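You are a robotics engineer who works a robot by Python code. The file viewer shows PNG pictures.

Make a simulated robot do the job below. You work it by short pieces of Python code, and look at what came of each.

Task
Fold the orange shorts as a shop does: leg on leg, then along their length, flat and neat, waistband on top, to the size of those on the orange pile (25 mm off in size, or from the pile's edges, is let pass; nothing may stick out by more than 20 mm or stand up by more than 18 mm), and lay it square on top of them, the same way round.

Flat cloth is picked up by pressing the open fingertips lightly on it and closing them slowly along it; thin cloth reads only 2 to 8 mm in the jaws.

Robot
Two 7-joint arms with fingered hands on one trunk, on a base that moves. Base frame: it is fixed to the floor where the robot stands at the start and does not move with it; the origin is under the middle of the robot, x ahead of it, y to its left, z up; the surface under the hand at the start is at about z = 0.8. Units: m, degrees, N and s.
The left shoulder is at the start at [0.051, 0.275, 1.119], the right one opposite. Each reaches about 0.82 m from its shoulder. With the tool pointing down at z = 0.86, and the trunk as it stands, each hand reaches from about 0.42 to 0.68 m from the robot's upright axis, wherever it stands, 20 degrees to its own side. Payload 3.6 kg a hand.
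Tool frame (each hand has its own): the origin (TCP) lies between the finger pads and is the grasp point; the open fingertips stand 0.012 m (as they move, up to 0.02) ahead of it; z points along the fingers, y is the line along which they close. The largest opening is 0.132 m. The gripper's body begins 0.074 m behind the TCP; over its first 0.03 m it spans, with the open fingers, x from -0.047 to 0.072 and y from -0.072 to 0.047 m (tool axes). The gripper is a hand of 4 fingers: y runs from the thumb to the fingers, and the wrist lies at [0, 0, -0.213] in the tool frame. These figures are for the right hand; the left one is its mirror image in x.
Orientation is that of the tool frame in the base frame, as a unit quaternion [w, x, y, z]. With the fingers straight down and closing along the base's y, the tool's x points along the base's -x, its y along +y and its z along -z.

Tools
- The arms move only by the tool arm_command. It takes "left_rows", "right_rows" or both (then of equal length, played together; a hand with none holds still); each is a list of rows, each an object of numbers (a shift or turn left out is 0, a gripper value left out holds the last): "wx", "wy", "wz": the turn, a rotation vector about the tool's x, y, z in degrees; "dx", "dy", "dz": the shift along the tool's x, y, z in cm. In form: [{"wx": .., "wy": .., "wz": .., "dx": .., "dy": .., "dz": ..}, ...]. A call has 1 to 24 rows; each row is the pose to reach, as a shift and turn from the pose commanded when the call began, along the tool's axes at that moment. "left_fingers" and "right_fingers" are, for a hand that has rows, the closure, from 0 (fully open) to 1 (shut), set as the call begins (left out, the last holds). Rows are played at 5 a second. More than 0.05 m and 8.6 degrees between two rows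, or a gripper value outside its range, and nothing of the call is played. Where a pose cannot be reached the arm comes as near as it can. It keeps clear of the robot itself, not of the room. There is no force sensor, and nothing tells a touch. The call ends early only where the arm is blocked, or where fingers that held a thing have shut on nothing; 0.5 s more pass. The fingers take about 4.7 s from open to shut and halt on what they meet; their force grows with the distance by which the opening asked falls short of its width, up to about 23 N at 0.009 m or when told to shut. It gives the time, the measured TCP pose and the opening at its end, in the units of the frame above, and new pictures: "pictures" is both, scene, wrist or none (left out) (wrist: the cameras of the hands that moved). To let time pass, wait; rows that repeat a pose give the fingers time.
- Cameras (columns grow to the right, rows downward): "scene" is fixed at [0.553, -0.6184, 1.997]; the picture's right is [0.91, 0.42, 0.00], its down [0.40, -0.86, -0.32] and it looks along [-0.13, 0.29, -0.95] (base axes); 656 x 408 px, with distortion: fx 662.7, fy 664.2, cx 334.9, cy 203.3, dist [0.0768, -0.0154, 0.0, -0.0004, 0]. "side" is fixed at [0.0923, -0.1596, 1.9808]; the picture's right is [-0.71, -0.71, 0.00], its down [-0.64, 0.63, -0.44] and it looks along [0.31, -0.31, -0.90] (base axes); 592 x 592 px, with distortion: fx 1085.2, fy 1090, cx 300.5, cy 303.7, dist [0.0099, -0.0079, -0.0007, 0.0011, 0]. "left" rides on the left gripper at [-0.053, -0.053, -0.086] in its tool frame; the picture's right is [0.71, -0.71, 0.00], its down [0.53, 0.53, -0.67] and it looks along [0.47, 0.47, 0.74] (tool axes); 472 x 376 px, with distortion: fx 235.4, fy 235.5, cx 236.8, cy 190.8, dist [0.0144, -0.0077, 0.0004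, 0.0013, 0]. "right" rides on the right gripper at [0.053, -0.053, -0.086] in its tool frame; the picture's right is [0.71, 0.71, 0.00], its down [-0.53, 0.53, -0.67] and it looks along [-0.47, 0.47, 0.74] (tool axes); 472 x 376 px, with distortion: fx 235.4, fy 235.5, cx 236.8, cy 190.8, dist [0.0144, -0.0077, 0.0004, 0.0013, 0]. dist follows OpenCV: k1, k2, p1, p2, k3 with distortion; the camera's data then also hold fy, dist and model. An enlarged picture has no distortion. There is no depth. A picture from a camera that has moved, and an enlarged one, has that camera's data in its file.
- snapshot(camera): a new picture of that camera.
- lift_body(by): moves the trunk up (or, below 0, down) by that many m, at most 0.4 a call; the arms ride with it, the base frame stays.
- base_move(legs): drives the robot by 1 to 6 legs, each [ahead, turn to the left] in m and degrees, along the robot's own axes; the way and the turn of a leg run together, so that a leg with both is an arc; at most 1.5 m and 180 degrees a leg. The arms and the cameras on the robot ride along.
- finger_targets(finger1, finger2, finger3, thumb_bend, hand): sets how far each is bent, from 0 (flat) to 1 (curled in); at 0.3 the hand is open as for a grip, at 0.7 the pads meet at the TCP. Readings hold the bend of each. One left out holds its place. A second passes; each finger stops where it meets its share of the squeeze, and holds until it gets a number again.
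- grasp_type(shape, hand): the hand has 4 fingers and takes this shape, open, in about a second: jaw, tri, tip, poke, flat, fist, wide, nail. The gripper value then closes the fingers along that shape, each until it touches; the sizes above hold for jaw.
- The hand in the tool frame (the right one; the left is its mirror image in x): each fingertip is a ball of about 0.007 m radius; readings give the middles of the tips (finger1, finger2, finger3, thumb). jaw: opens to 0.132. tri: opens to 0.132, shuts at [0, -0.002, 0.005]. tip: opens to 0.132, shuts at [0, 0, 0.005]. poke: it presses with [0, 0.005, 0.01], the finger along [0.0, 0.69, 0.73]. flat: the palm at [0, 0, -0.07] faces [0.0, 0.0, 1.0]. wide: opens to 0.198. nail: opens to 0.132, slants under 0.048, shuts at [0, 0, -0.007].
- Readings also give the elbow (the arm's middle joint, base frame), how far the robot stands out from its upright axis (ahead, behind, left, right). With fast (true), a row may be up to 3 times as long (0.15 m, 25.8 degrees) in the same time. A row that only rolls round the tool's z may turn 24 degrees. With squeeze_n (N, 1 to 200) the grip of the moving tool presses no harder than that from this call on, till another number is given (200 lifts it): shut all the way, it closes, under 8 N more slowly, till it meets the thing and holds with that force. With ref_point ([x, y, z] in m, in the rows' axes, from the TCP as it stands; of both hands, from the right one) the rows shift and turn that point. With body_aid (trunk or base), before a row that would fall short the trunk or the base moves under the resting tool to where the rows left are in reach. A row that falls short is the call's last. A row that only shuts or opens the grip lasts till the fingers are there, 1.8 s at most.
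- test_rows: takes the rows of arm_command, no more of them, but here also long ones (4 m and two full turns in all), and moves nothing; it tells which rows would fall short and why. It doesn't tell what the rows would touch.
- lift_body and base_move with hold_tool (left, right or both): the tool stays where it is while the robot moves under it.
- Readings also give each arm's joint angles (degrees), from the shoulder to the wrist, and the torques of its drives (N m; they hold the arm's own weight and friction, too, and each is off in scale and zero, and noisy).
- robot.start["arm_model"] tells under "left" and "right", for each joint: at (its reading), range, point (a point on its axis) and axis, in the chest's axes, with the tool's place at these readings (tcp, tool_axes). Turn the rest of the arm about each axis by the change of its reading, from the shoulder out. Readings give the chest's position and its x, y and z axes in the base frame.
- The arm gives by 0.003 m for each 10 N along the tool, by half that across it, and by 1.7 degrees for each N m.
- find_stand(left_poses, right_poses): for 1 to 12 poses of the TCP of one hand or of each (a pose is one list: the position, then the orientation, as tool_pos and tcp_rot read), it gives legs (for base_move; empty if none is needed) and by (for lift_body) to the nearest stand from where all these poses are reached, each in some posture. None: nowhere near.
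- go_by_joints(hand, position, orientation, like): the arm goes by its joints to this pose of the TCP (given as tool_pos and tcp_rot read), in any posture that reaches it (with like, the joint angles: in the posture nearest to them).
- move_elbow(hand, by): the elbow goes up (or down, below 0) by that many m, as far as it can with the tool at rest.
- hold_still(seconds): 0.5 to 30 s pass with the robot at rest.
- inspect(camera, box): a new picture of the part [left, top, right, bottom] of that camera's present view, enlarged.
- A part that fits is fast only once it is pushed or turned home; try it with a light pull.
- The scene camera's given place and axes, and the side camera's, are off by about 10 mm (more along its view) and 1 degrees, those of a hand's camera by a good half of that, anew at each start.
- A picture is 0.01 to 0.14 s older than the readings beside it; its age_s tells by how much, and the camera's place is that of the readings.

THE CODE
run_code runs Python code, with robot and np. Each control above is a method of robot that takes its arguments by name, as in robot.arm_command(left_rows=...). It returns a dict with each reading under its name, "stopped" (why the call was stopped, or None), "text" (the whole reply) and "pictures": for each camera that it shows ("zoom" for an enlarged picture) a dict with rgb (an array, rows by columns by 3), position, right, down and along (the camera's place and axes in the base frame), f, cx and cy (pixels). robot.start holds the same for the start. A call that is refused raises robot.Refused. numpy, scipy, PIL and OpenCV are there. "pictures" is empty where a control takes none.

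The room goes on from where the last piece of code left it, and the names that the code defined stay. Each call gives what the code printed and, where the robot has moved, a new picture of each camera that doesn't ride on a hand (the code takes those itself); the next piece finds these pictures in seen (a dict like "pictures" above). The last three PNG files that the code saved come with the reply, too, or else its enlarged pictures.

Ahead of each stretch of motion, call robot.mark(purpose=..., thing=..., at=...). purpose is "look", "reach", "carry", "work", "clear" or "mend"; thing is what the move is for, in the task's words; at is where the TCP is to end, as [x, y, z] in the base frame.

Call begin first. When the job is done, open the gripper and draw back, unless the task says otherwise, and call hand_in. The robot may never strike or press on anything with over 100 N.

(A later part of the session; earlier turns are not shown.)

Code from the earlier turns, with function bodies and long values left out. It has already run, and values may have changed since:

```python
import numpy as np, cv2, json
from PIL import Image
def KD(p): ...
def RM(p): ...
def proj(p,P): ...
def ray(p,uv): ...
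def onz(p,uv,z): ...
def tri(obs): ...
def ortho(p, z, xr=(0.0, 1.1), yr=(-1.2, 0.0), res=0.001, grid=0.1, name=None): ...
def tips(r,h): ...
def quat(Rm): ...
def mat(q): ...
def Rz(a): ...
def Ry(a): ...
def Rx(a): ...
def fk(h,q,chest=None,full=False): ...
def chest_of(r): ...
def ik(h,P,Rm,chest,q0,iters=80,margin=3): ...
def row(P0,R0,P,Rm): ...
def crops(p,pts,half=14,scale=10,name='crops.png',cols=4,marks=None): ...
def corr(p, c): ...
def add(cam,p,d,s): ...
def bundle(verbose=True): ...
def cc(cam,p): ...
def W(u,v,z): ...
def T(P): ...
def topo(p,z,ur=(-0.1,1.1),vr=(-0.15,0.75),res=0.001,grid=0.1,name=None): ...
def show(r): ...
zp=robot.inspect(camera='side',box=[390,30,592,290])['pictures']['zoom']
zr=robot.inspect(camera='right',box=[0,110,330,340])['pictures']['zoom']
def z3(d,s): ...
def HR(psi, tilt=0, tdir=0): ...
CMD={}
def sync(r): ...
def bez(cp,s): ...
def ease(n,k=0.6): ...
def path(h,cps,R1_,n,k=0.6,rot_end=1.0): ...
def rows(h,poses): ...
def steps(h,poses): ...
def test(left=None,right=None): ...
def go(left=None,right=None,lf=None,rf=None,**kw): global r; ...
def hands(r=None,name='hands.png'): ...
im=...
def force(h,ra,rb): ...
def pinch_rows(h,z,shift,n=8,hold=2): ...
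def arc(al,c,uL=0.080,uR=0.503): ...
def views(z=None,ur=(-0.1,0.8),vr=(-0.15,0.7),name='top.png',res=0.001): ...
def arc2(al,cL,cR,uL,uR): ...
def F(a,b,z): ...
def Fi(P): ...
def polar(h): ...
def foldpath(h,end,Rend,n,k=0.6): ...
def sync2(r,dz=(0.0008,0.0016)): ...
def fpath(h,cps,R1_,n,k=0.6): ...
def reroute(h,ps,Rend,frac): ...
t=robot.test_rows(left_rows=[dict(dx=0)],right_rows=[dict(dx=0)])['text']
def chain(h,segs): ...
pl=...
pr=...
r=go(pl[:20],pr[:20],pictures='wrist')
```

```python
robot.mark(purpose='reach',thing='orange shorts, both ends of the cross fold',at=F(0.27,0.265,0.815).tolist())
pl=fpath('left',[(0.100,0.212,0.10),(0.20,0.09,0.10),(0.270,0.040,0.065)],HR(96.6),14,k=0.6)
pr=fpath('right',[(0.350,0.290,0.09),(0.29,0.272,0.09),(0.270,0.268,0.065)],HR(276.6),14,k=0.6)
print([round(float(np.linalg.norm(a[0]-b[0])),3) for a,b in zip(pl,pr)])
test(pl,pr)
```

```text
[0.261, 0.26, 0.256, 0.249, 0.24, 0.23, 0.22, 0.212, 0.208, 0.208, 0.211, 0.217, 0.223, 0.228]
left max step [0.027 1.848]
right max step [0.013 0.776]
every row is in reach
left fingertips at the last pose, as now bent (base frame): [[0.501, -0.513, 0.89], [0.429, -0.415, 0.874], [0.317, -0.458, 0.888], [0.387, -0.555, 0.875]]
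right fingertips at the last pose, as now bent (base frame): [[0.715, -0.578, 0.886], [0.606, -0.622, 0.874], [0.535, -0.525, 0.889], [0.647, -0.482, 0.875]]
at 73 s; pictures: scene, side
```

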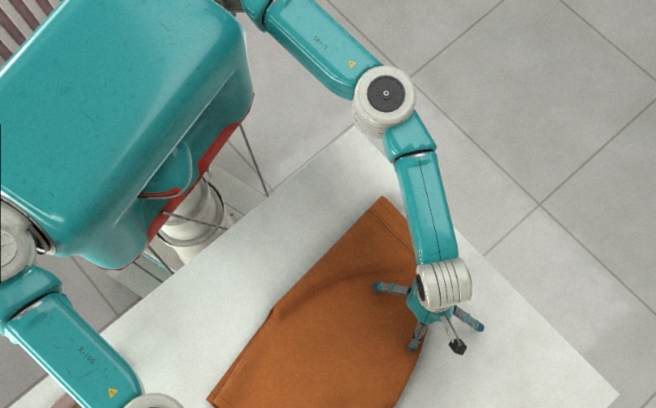

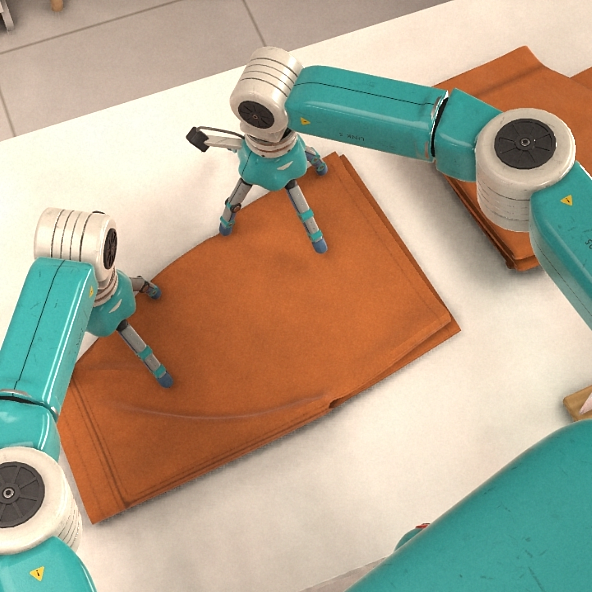

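```python
pl=fpath('left',[(0.100,0.212,0.10),(0.13,0.03,0.10),(0.270,0.033,0.065)],HR(96.6),14,k=0.6)
TP=np.array([[0.096,0,-0.009],[-0.096,0,-0.009],[0,0.06,0.005],[0,-0.06,0.005]])
def gap(pl,pr): return [round(float(min(np.linalg.norm(x-y) for x in a[0]+TP@a[1].T for y in b[0]+TP@b[1].T)),3) for a,b in zip(pl,pr)]
print(gap(pl,pr))
r=go(pl,pr,lf=0.55,rf=0.55,pictures='wrist');LH,RH=hands(r);rh=r;a,b=views(ur=(-0.05,0.7),vr=(0.0,0.6),res=0.0008)
```

```text
[0.142, 0.144, 0.146, 0.151, 0.158, 0.167, 0.153, 0.142, 0.134, 0.112, 0.082, 0.059, 0.047, 0.043]
left err uvz mm [-1.   0.   1.1] rot [-0.1  0.1 -0.1]
right err uvz mm [ 0.7 -0.4  1.7] rot [0.1 0.1 0.2]
t 76.3 stopped None base uv [ 0.35  -0.193] hdg 15.8
left [0.3369 0.1918 0.8791] w 0.06 q [95.5, 8.9, -76.6, 82.2, -89.6, 86.2, -7.5] tq [12.3, 4.33, 5.97, -0.96, 0.01, -0.14, 0.09]
right [0.3116 0.4248 0.8797] w 0.0595 q [90.4, 25.5, -77.6, 47.1, -86.7, 86.2, -41.8] tq [18.3, 5.31, 3.8, 0.49, 0.01, -0.03, 0.0]
at 76 s; pictures: scene, side, hands.png, top.png
```

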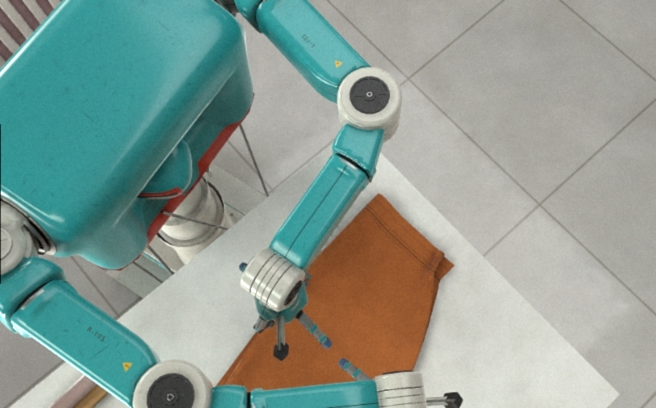

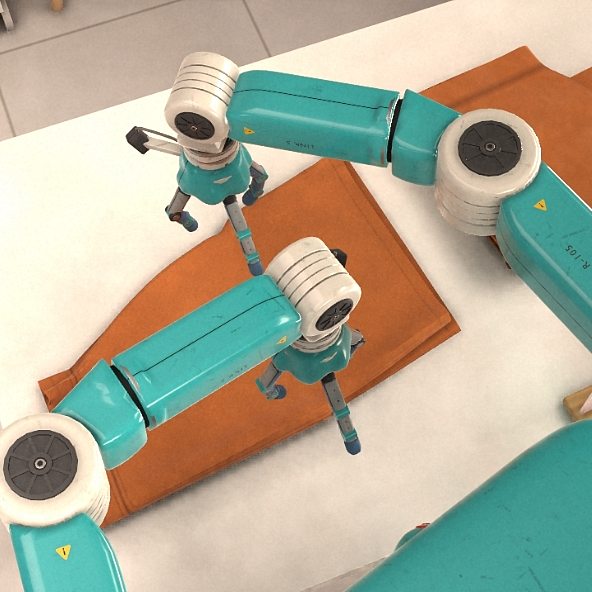

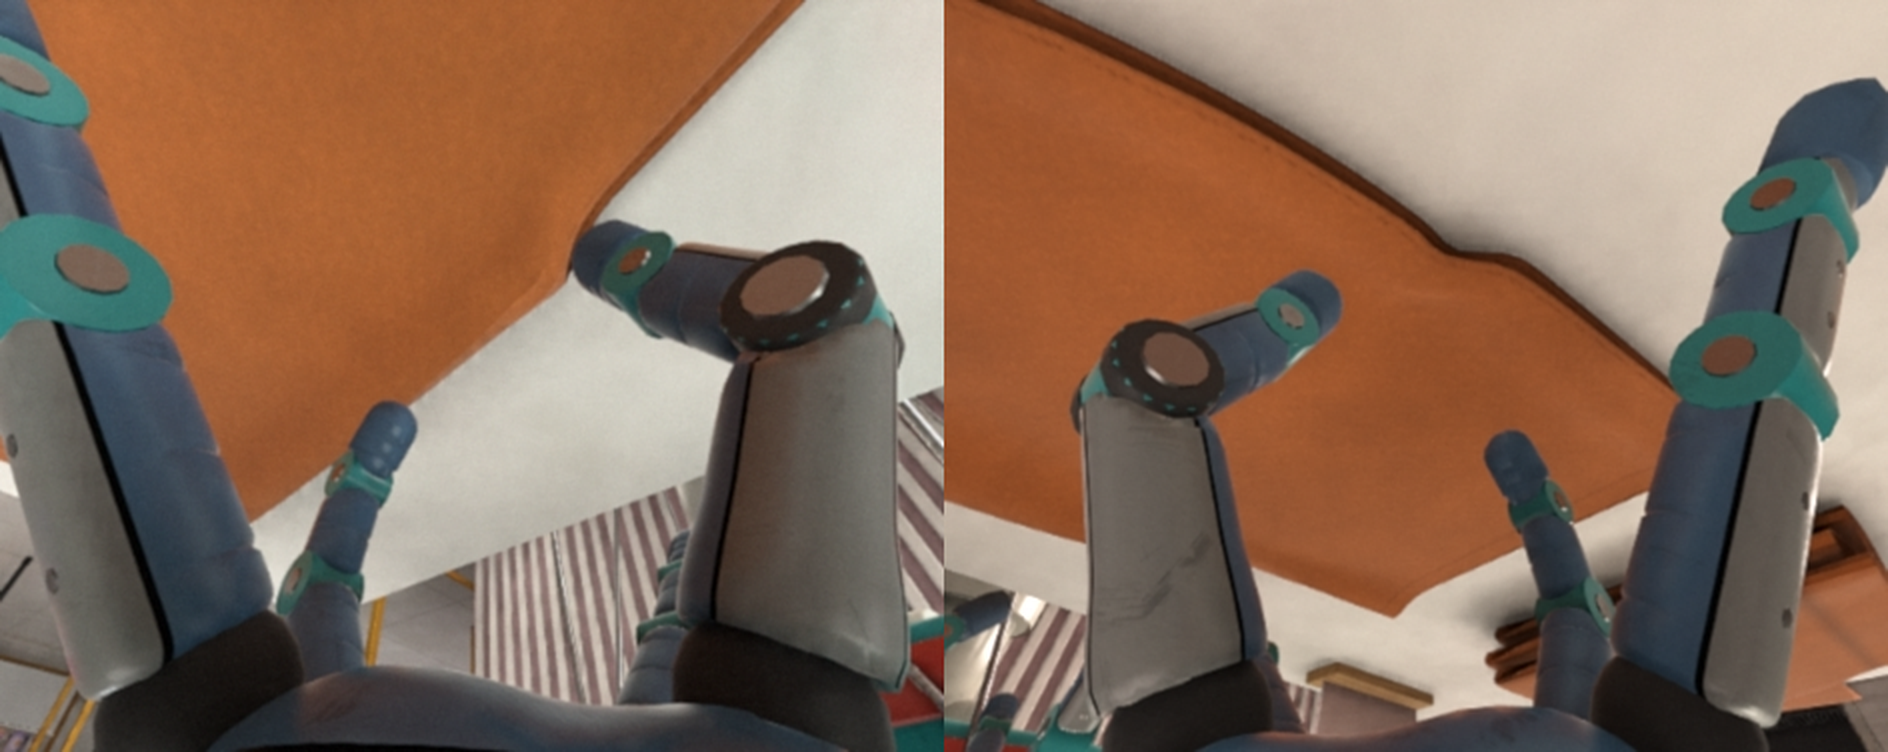

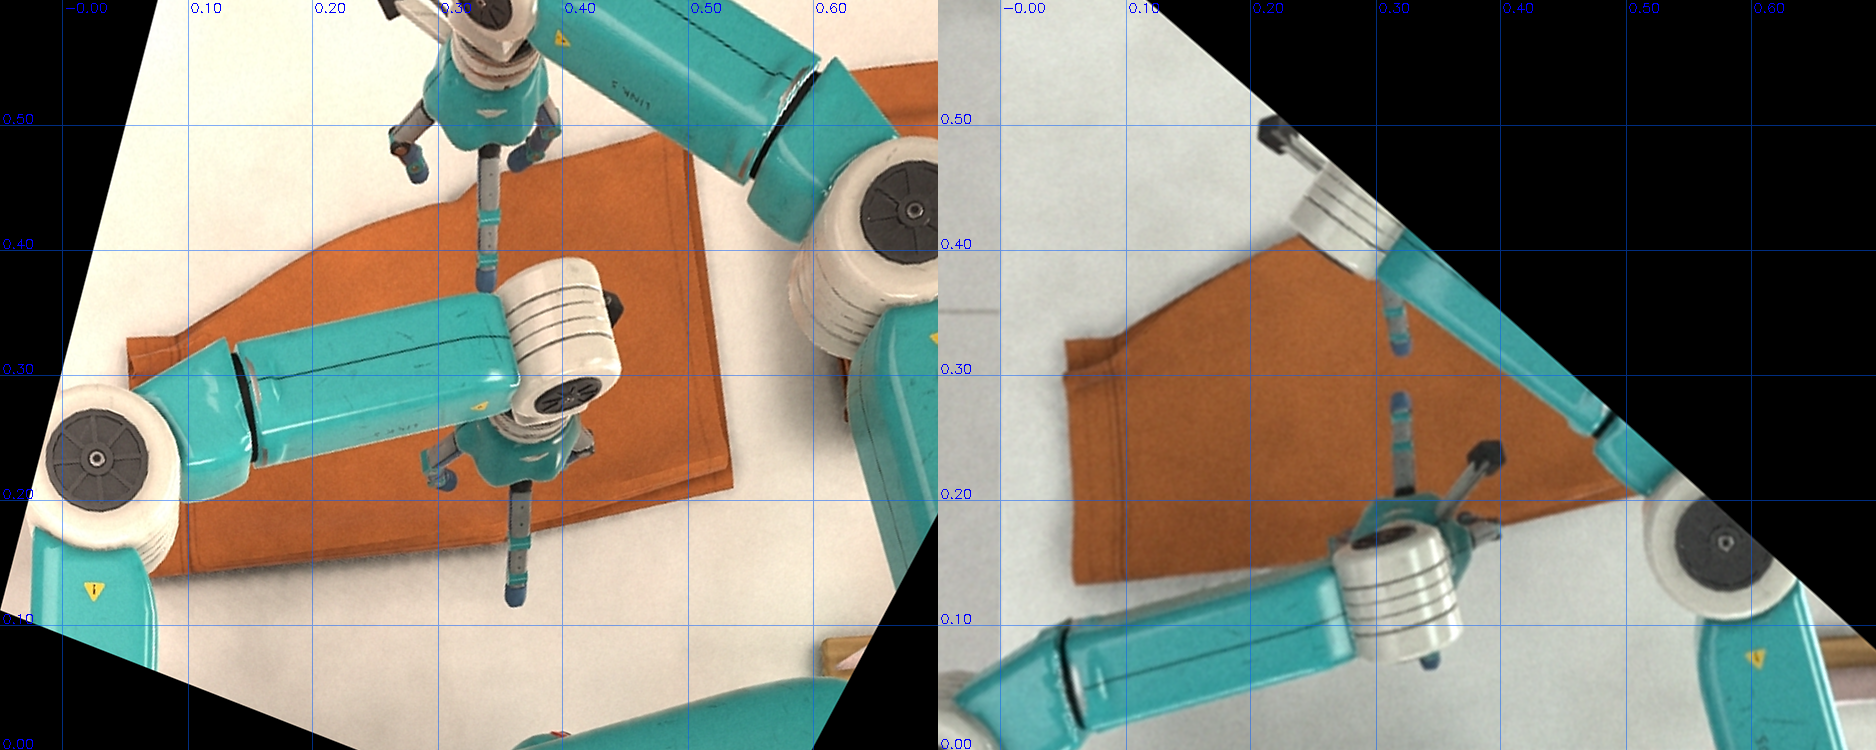

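```python
z1=robot.inspect(camera='scene',box=[385,215,485,305])['pictures']['zoom']
z2=robot.inspect(camera='side',box=[20,335,120,435])['pictures']['zoom']
Image.fromarray(np.hstack([cv2.resize(z1['rgb'],None,fx=592/408,fy=592/408,interpolation=cv2.INTER_CUBIC),z2['rgb']])).save('z.png')
im=topo(cc('side',zp),0.841,ur=(0.55,0.95),vr=(0.2,0.6),res=0.0005,grid=0.05)
im2=topo(cc('right',zr),0.841,ur=(0.55,0.95),vr=(0.2,0.6),res=0.0005,grid=0.05)
Image.fromarray(np.hstack([im,im2])).save('pile.png')
```

```text
Traceback (most recent call last):
  File "code39", line 4, in <module>
    Image.fromarray(np.hstack([cv2.resize(z1['rgb'],None,fx=592/408,fy=592/408,interpolation=cv2.INTER_CUBIC),z2['rgb']])).save('z.png')
                    ~~~~~~~~~^^^^^^^^^^^^^^^^^^^^^^^^^^^^^^^^^^^^^^^^^^^^^^^^^^^^^^^^^^^^^^^^^^^^^^^^^^^^^^^^^^^^^^^^^^^^
ValueError: all the input array dimensions except for the concatenation axis must match exactly, but along dimension 0, the array at index 0 has size 598 and the array at index 1 has size 592
at 76 s; pictures: 144_zoom.png, 145_zoom.png
```

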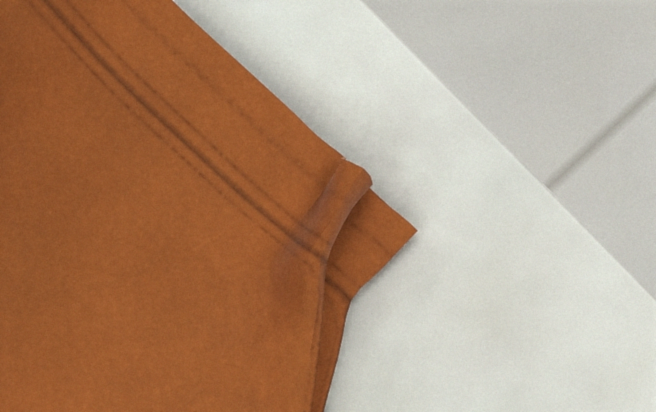

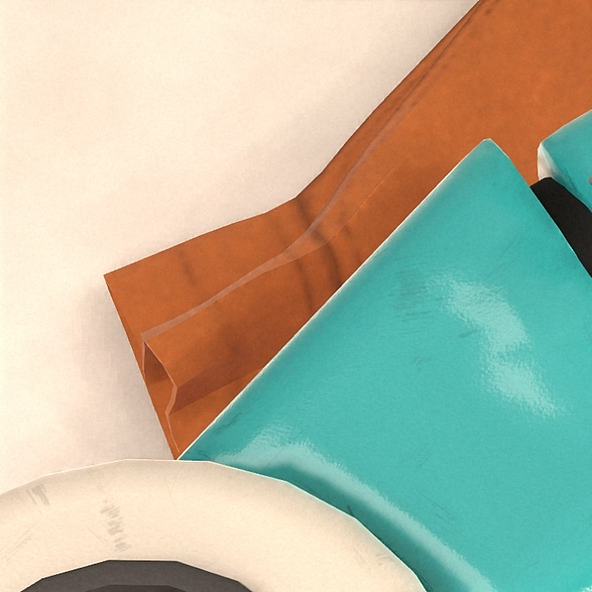

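```python
X,e=tri([(cc('scene',z1),(372,183)),(cc('side',z2),(143,338))]);print('curl tip',T(X).round(3),e)
X,e=tri([(cc('scene',z1),(417,231)),(cc('side',z2),(104,274))]);print('lower corner',T(X).round(3),e)
im=topo(cc('side',zp),0.841,ur=(0.55,0.95),vr=(0.2,0.6),res=0.0005,grid=0.05)
im2=topo(cc('right',zr),0.841,ur=(0.55,0.95),vr=(0.2,0.6),res=0.0005,grid=0.05)
Image.fromarray(np.hstack([im,im2])).save('pile.png')
im=topo(cc('left',LH),0.812,ur=(0.2,0.5),vr=(0.1,0.4),res=0.0004,grid=0.05)
im2=topo(cc('right',RH),0.812,ur=(0.2,0.5),vr=(0.25,0.55),res=0.0004,grid=0.05)
Image.fromarray(np.hstack([im,im2])).save('edges.png')
```

```text
curl tip [0.056 0.305 0.824] [0.0, 0.0]
lower corner [0.051 0.33  0.804] [0.0, 0.0]
at 76 s; pictures: pile.png, edges.png
```

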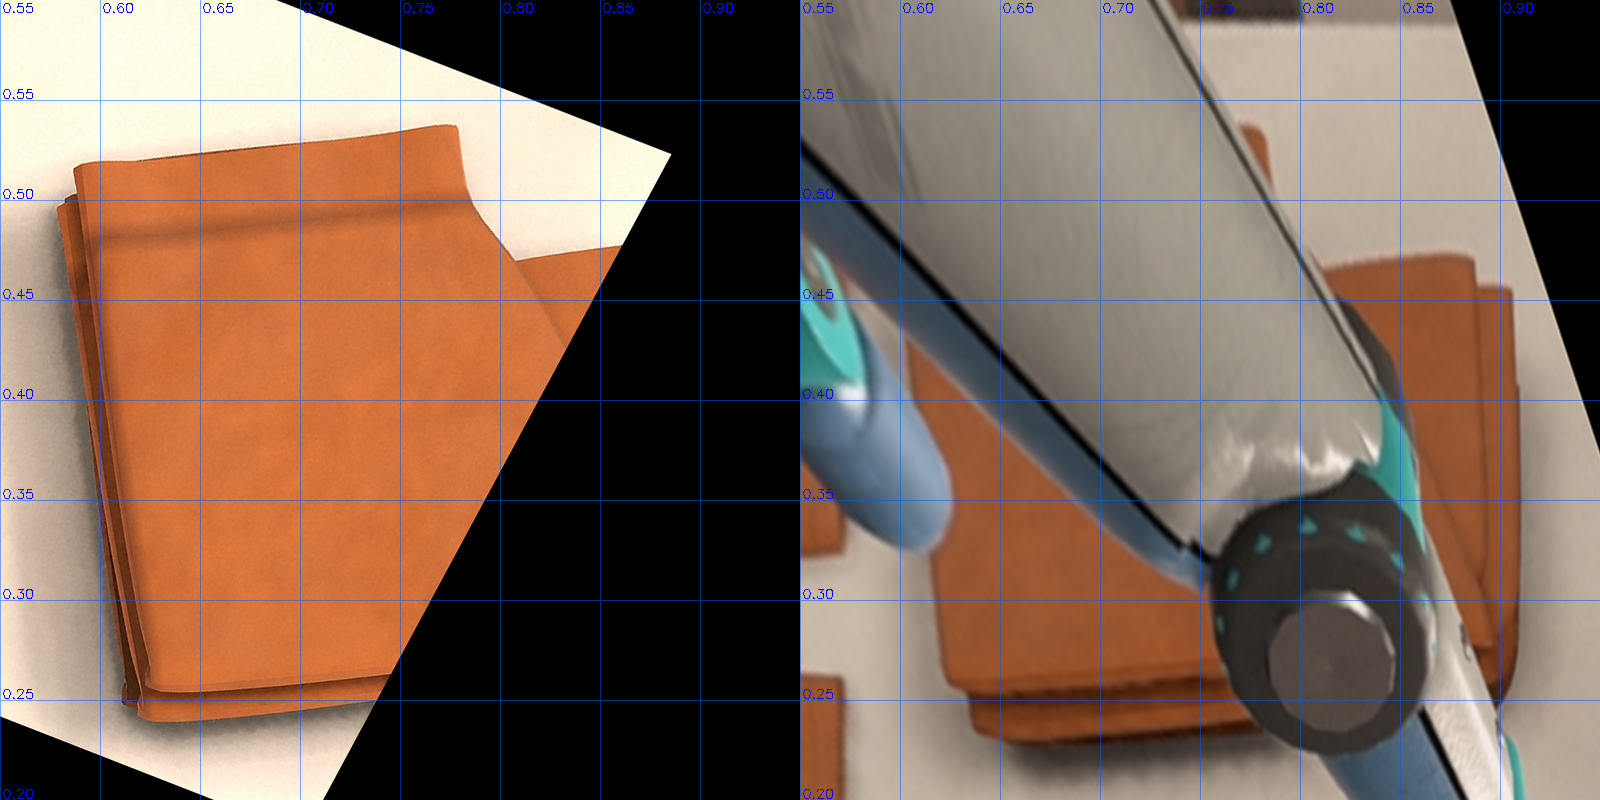

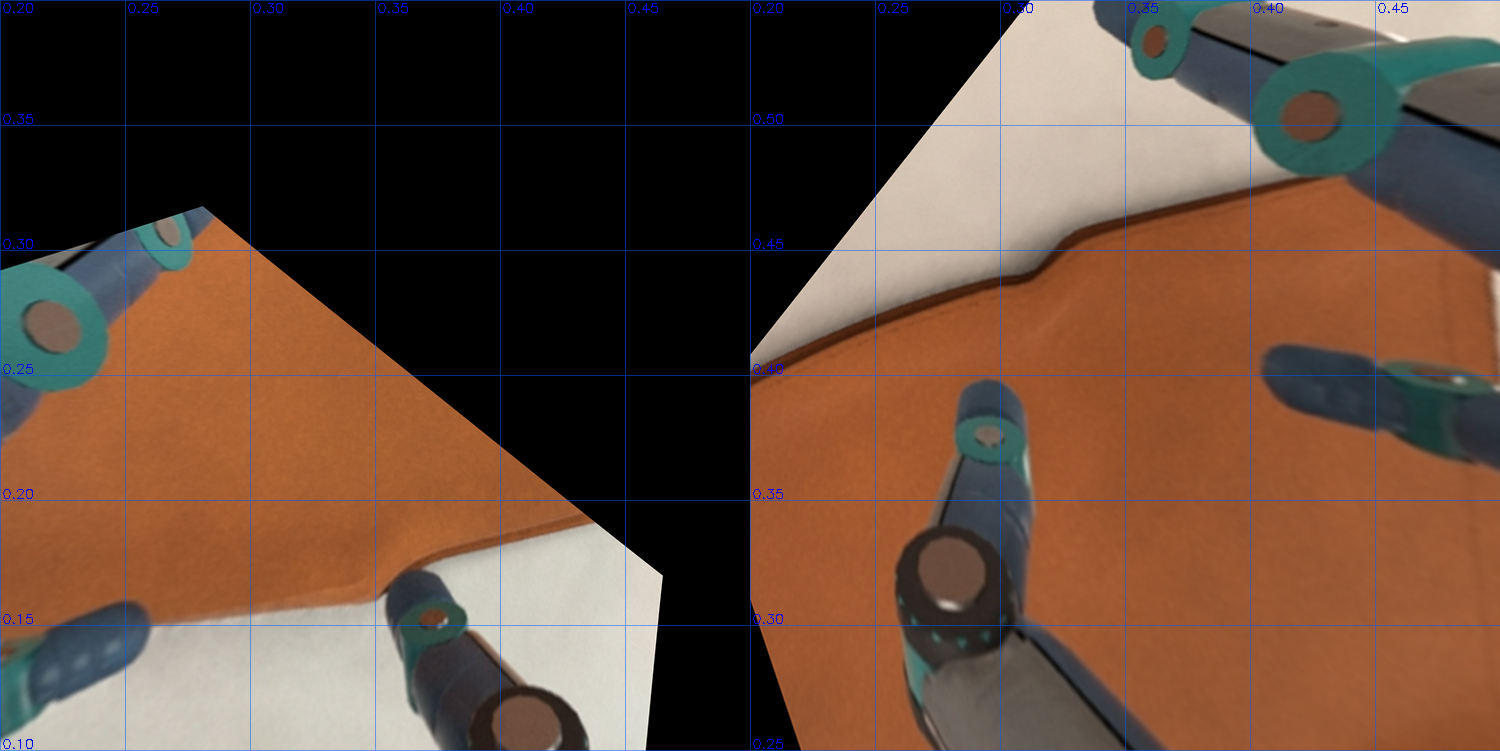

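```python
pl=path('left',[T(F(0.264,0.029,0.811))],HR(97.2),7,k=0.8)
pr=path('right',[T(F(0.261,0.259,0.8140))],HR(277.2),7,k=0.8)
r=go(pl,pr,pictures='wrist');hands(r);rd=r
print(force('left',rh,r),force('right',rh,r));print(r['left_fingertips'],r['right_fingertips'])
```

```text
left err uvz mm [-1.1 -0.4  2.9] rot [-0.1  0.1 -0.1]
right err uvz mm [ 0.  -0.   2.8] rot [-0.   0.1  0. ]
t 78.1 stopped None base uv [ 0.35  -0.193] hdg 15.8
left [0.3313 0.1867 0.8139] w 0.0602 q [89.7, 7.5, -82.1, 81.9, -94.7, 80.9, -6.7] tq [11.04, 2.51, 4.43, -0.58, -0.06, -0.19, 0.09]
right [0.303  0.4153 0.8168] w 0.06 q [85.4, 21.9, -79.5, 45.5, -88.9, 80.6, -41.7] tq [17.29, 4.9, 3.61, 1.11, 0.17, -0.04, 0.07]
4.9 1.8
[[-0.0964, -0.0001, -0.0094], [-0.0001, 0.0356, 0.0043], [0.0959, -0.0002, -0.0092], [0.0, -0.0351, 0.0053]] [[0.0901, 0.0002, -0.0047], [-0.0005, 0.0367, 0.0047], [-0.0953, 0.0, -0.0104], [-0.0004, -0.0356, 0.0048]]
at 78 s; pictures: scene, side, hands.png
```

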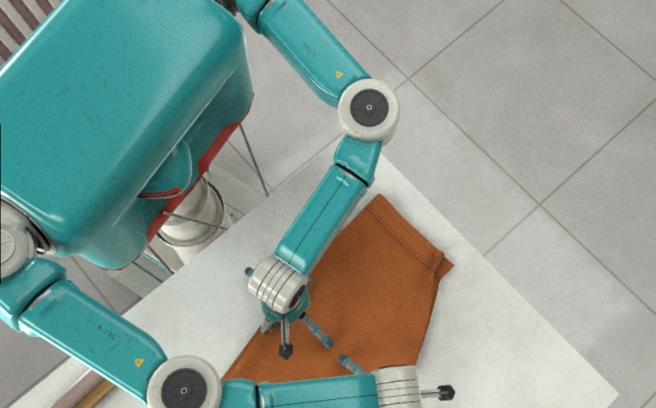

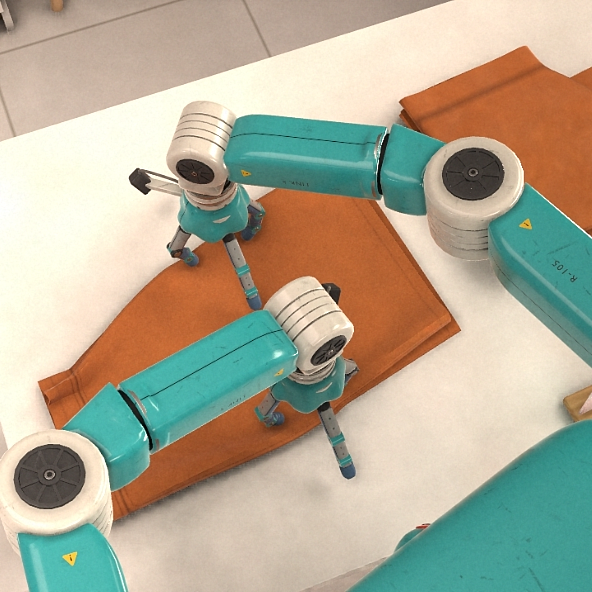

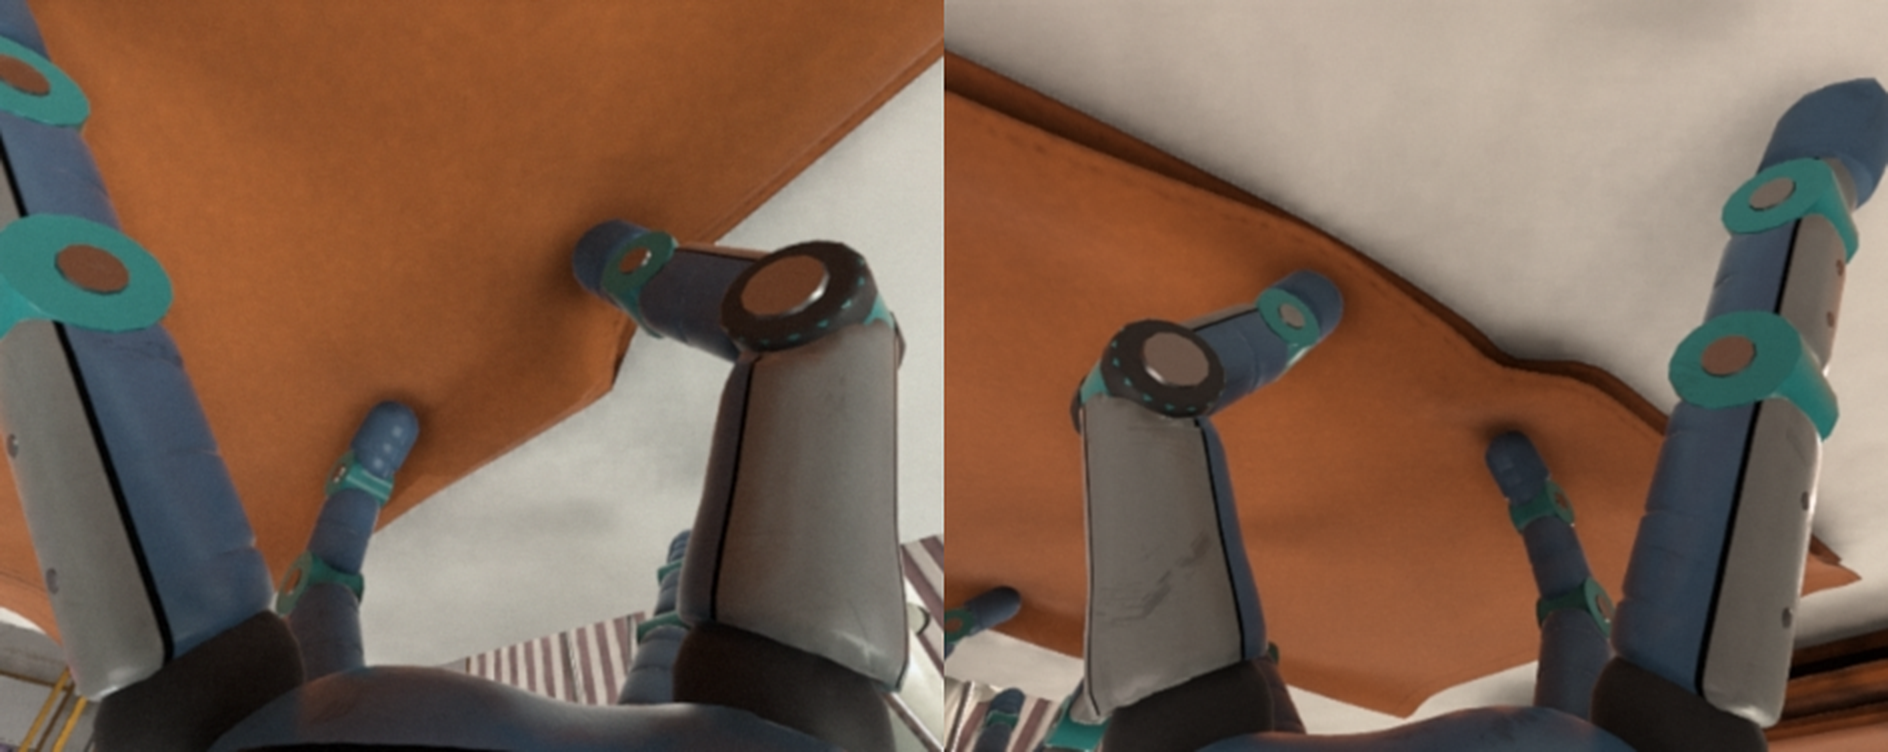

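```python
robot.mark(purpose='work',thing='orange shorts: pinch at the cross fold and fold along their length',at=F(0.261,0.259,1.10).tolist())
pl=pinch_rows('left',0.811,np.zeros(3),n=10,hold=2);pr=pinch_rows('right',0.8134,np.zeros(3),n=10,hold=2)
r=go(pl,pr,lf=1.0,rf=1.0,pictures='wrist');hands(r)
print(force('left',rh,r),force('right',rh,r));print(r['left_fingertips'],r['right_fingertips'])
a,b=views(ur=(-0.05,0.7),vr=(0.0,0.6),res=0.0008)
```

```text
left err uvz mm [-0.9  0.7  2.7] rot [ 0.3  0.1 -0.1]
right err uvz mm [ 0.1 -1.   3.1] rot [-0.3  0.2  0. ]
t 83.0 stopped None base uv [ 0.35  -0.193] hdg 15.8
left [0.3315 0.1879 0.8137] w 0.0143 q [89.7, 7.5, -82.2, 81.9, -95.1, 80.7, -6.5] tq [10.41, 2.16, 4.44, -0.09, 0.59, -0.08, 0.01]
right [0.3031 0.4143 0.8165] w 0.0095 q [85.4, 21.9, -79.4, 45.4, -88.8, 80.8, -41.8] tq [17.29, 5.08, 3.05, 0.06, -0.47, -0.36, 0.02]
5.9 2.0
[[-0.0842, 0.0, 0.0002], [0.0005, 0.0128, 0.0017], [0.0753, -0.0002, 0.0036], [0.0007, -0.0035, 0.0022]] [[0.0822, 0.0006, 0.0011], [0.0, 0.0118, 0.0037], [-0.0821, -0.0003, -0.0003], [-0.0001, -0.0074, 0.0045]]
at 83 s; pictures: scene, side, hands.png, top.png
```

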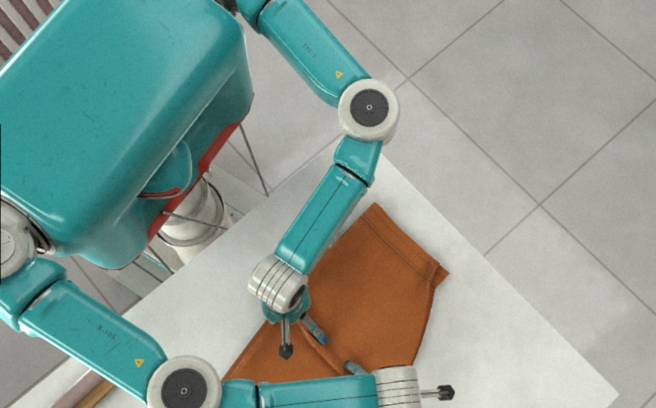

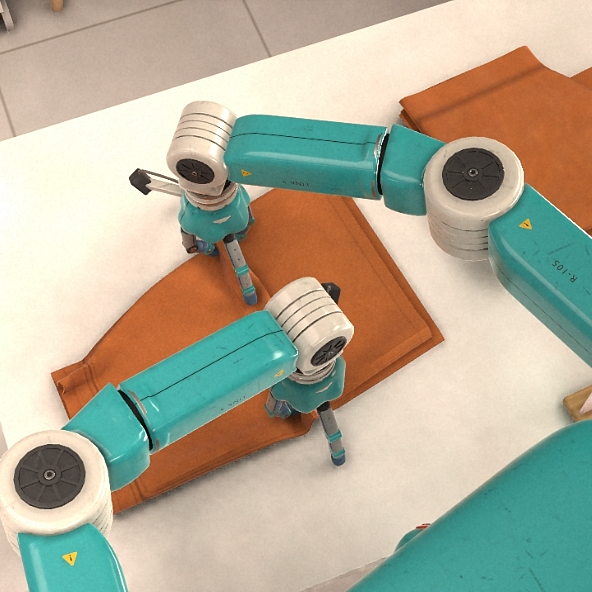

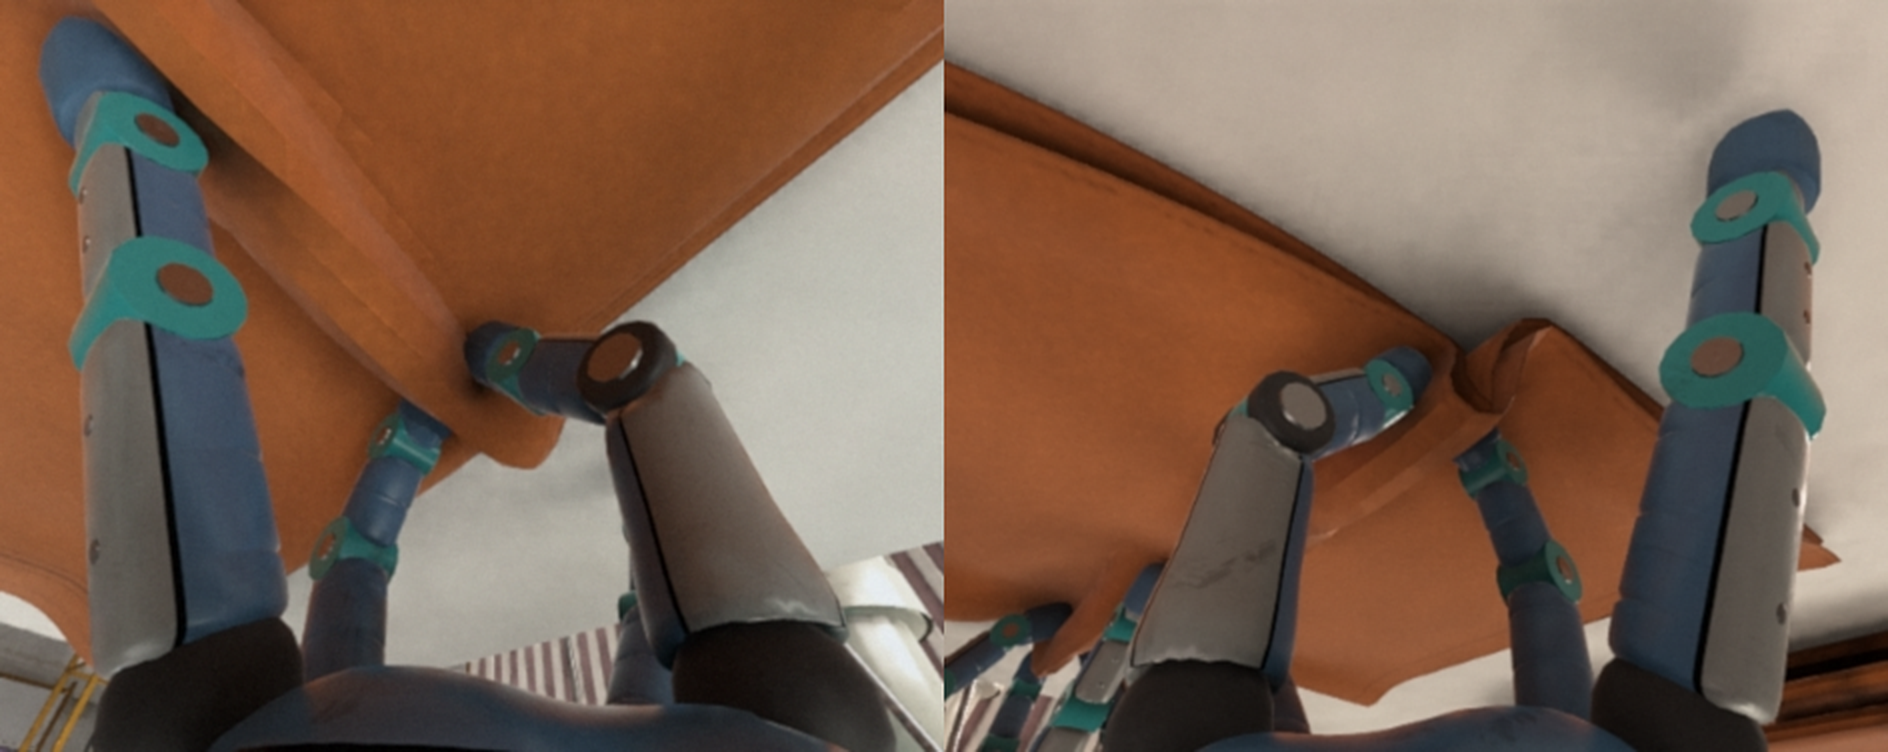

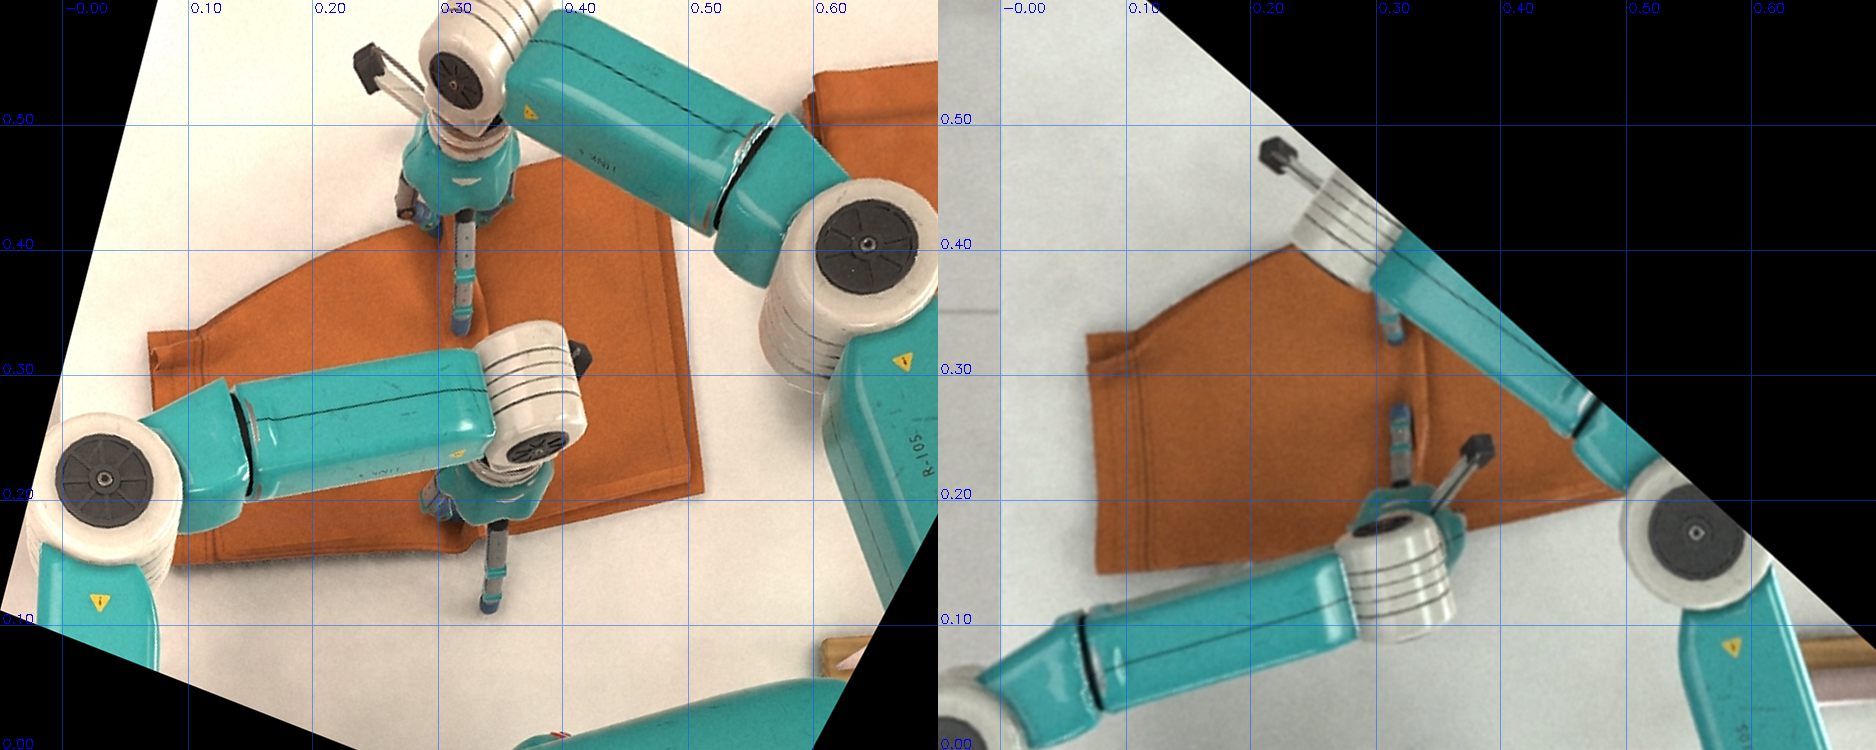

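```python
pl=path('left',[T(CMD['left'][0])+[0,0,0.075]],None,8,k=0.7);pr=path('right',[T(CMD['right'][0])+[0,0,0.074]],None,8,k=0.7)
r=go(pl,pr,pictures='wrist');hands(r);print(r['left_fingertips'],r['right_fingertips'])
a,b=views(ur=(-0.05,0.7),vr=(0.0,0.6),res=0.0008)
```

```text
left err uvz mm [-1.4 -0.1  1.4] rot [-0.  -0.  -0.1]
right err uvz mm [ 1.1 -0.8  2.6] rot [-0.1  0.4  0. ]
t 85.0 stopped None base uv [ 0.35  -0.193] hdg 15.8
left [0.331  0.187  0.8874] w 0.0139 q [96.0, 10.6, -76.2, 84.7, -88.9, 86.5, -5.9] tq [11.88, 2.99, 5.87, -0.7, 0.49, -0.05, 0.03]
right [0.3041 0.4145 0.89  ] w 0.0095 q [91.2, 26.2, -77.2, 50.1, -86.1, 86.8, -39.7] tq [19.35, 5.63, 4.4, -0.21, -0.43, -0.28, 0.0]
[[-0.0842, -0.0006, 0.0002], [0.0005, 0.0128, 0.0017], [0.0753, -0.0002, 0.0036], [-0.0004, -0.002, 0.0021]] [[0.0822, 0.0006, 0.0011], [0.0, 0.0118, 0.0037], [-0.077, 0.0002, 0.0028], [-0.0001, -0.0074, 0.0045]]
at 85 s; pictures: scene, side, hands.png, top.png
```

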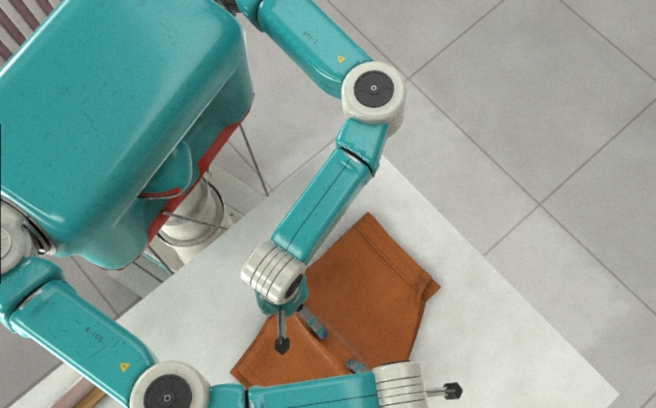

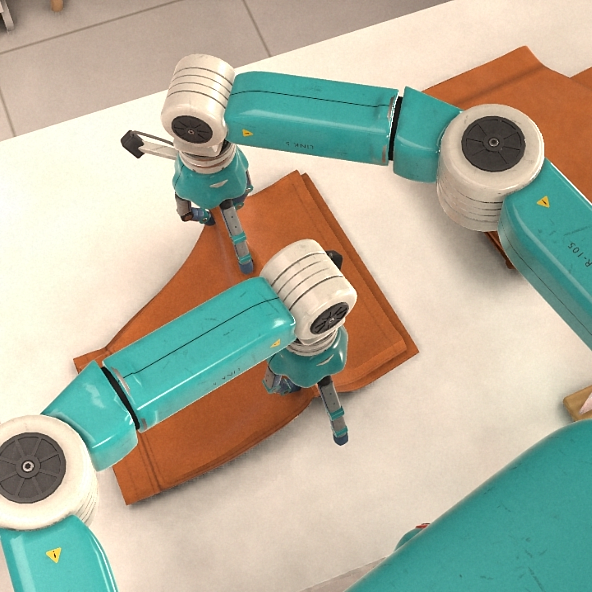

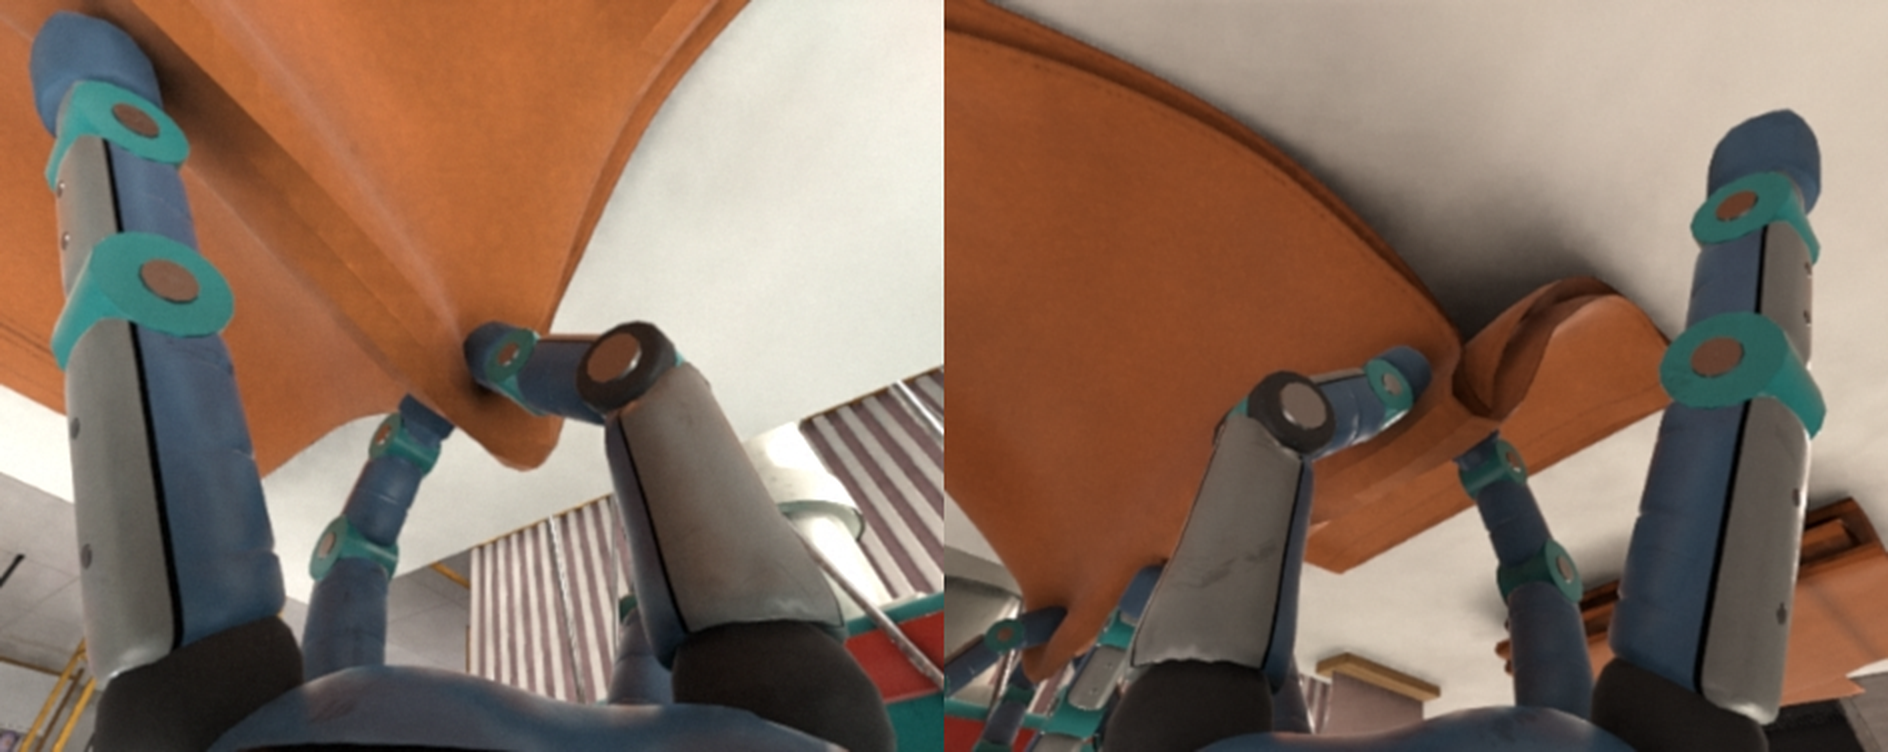

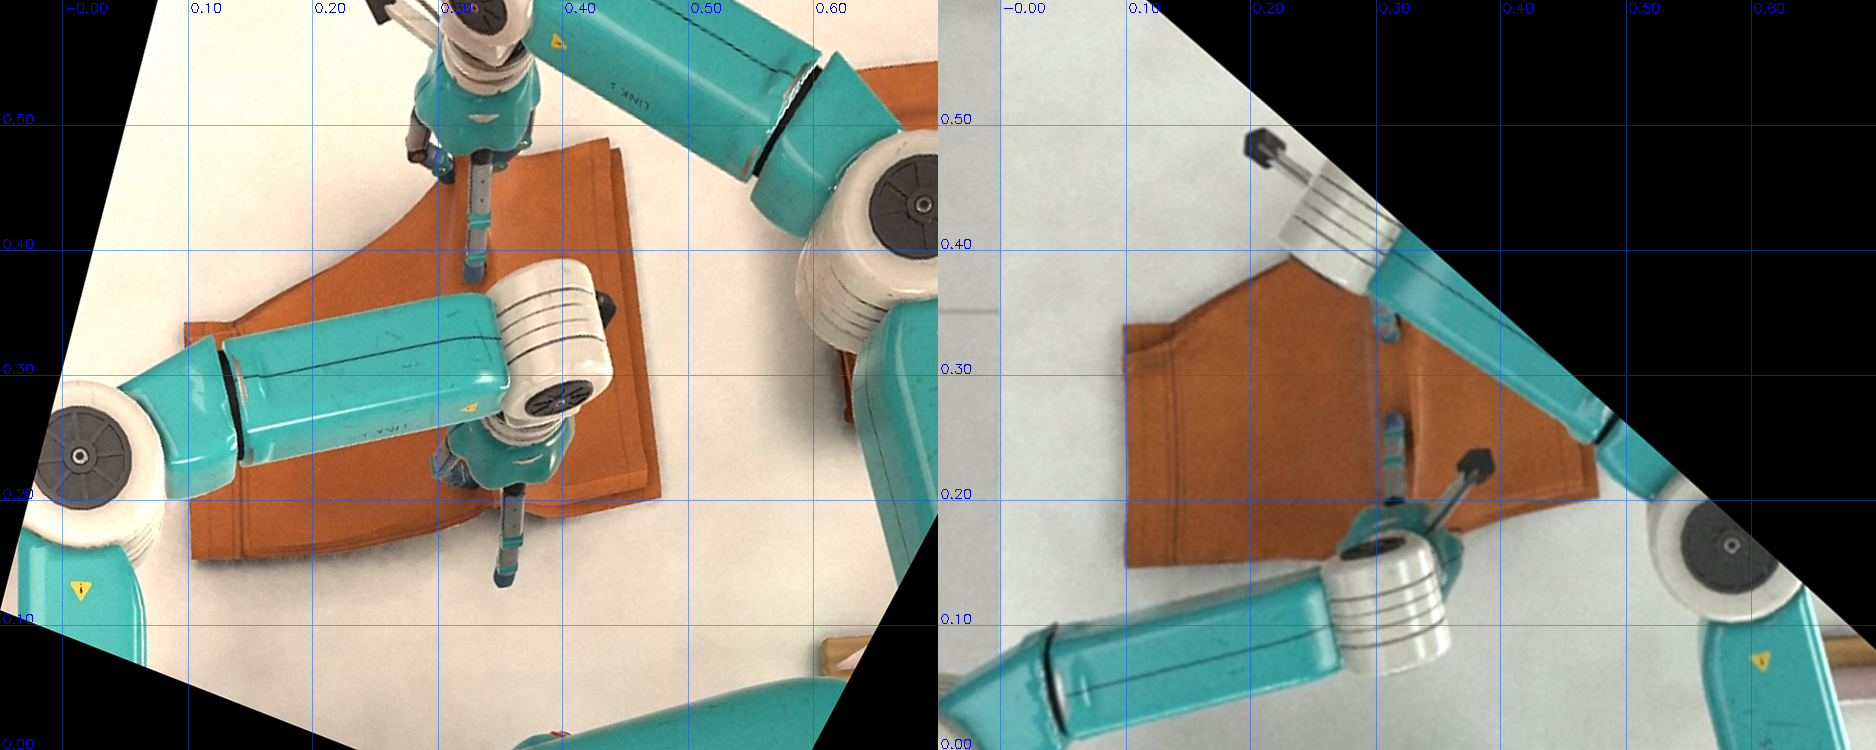

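```python
def dirv(deg): a=np.radians(deg);return np.array([-np.sin(a),np.cos(a)])
def pair(c,z,phi,tilt,half):
    e=dirv(phi-90);pL=np.array(c)-half*e;pR=np.array(c)+half*e
    return (W(pL[0],pL[1],z-0.001),HR(phi,tilt,phi)),(W(pR[0],pR[1],z+0.001),HR(phi+180,tilt,phi))
tl_,tr_=T(CMD['left'][0]),T(CMD['right'][0]);C0_=(tl_+tr_)[:2]/2;HALF=np.linalg.norm((tr_-tl_)[:2])/2
d=(tr_-tl_)[:2];PHI0=np.degrees(np.arctan2(-d[0],d[1]))+90;print(C0_,HALF,PHI0)
def sm(x): x=np.clip(x,0,1);return x*x*(3-2*x)
ps=[]
for i in range(1,25):
    t=i/24;ez=0.45*t+0.55*sm(t)
    ps.append(pair(C0_+np.array([0.0,0.005])*t,0.887+(1.195-0.887)*(1-(1-ez)**1.4),PHI0+(29.8-PHI0)*sm((t-0.15)/0.85),35*sm((t-0.35)/0.65),HALF))
pl=[p[0] for p in ps];pr=[p[1] for p in ps]
print([round(p[0][2],3) for p in pl]);test(pl,pr)
```

```text
[0.3177094  0.30121668] 0.11500978219264657 97.34729387682607
[np.float64(0.895), np.float64(0.907), np.float64(0.92), np.float64(0.935), np.float64(0.951), np.float64(0.968), np.float64(0.986), np.float64(1.004), np.float64(1.023), np.float64(1.041), np.float64(1.06), np.float64(1.077), np.float64(1.094), np.float64(1.11), np.float64(1.125), np.float64(1.139), np.float64(1.151), np.float64(1.162), np.float64(1.171), np.float64(1.179), np.float64(1.185), np.float64(1.19), np.float64(1.193), np.float64(1.194)]
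left max step [0.02  5.885]
right max step [0.02  5.885]
every row is in reach
left fingertips at the last pose, as now bent (base frame): [[0.511, -0.48, 1.196], [0.513, -0.394, 1.201], [0.495, -0.321, 1.192], [0.501, -0.395, 1.193]]
right fingertips at the last pose, as now bent (base frame): [[0.537, -0.709, 1.196], [0.52, -0.628, 1.187], [0.52, -0.551, 1.195], [0.535, -0.627, 1.198]]
at 85 s; pictures: scene, side
```

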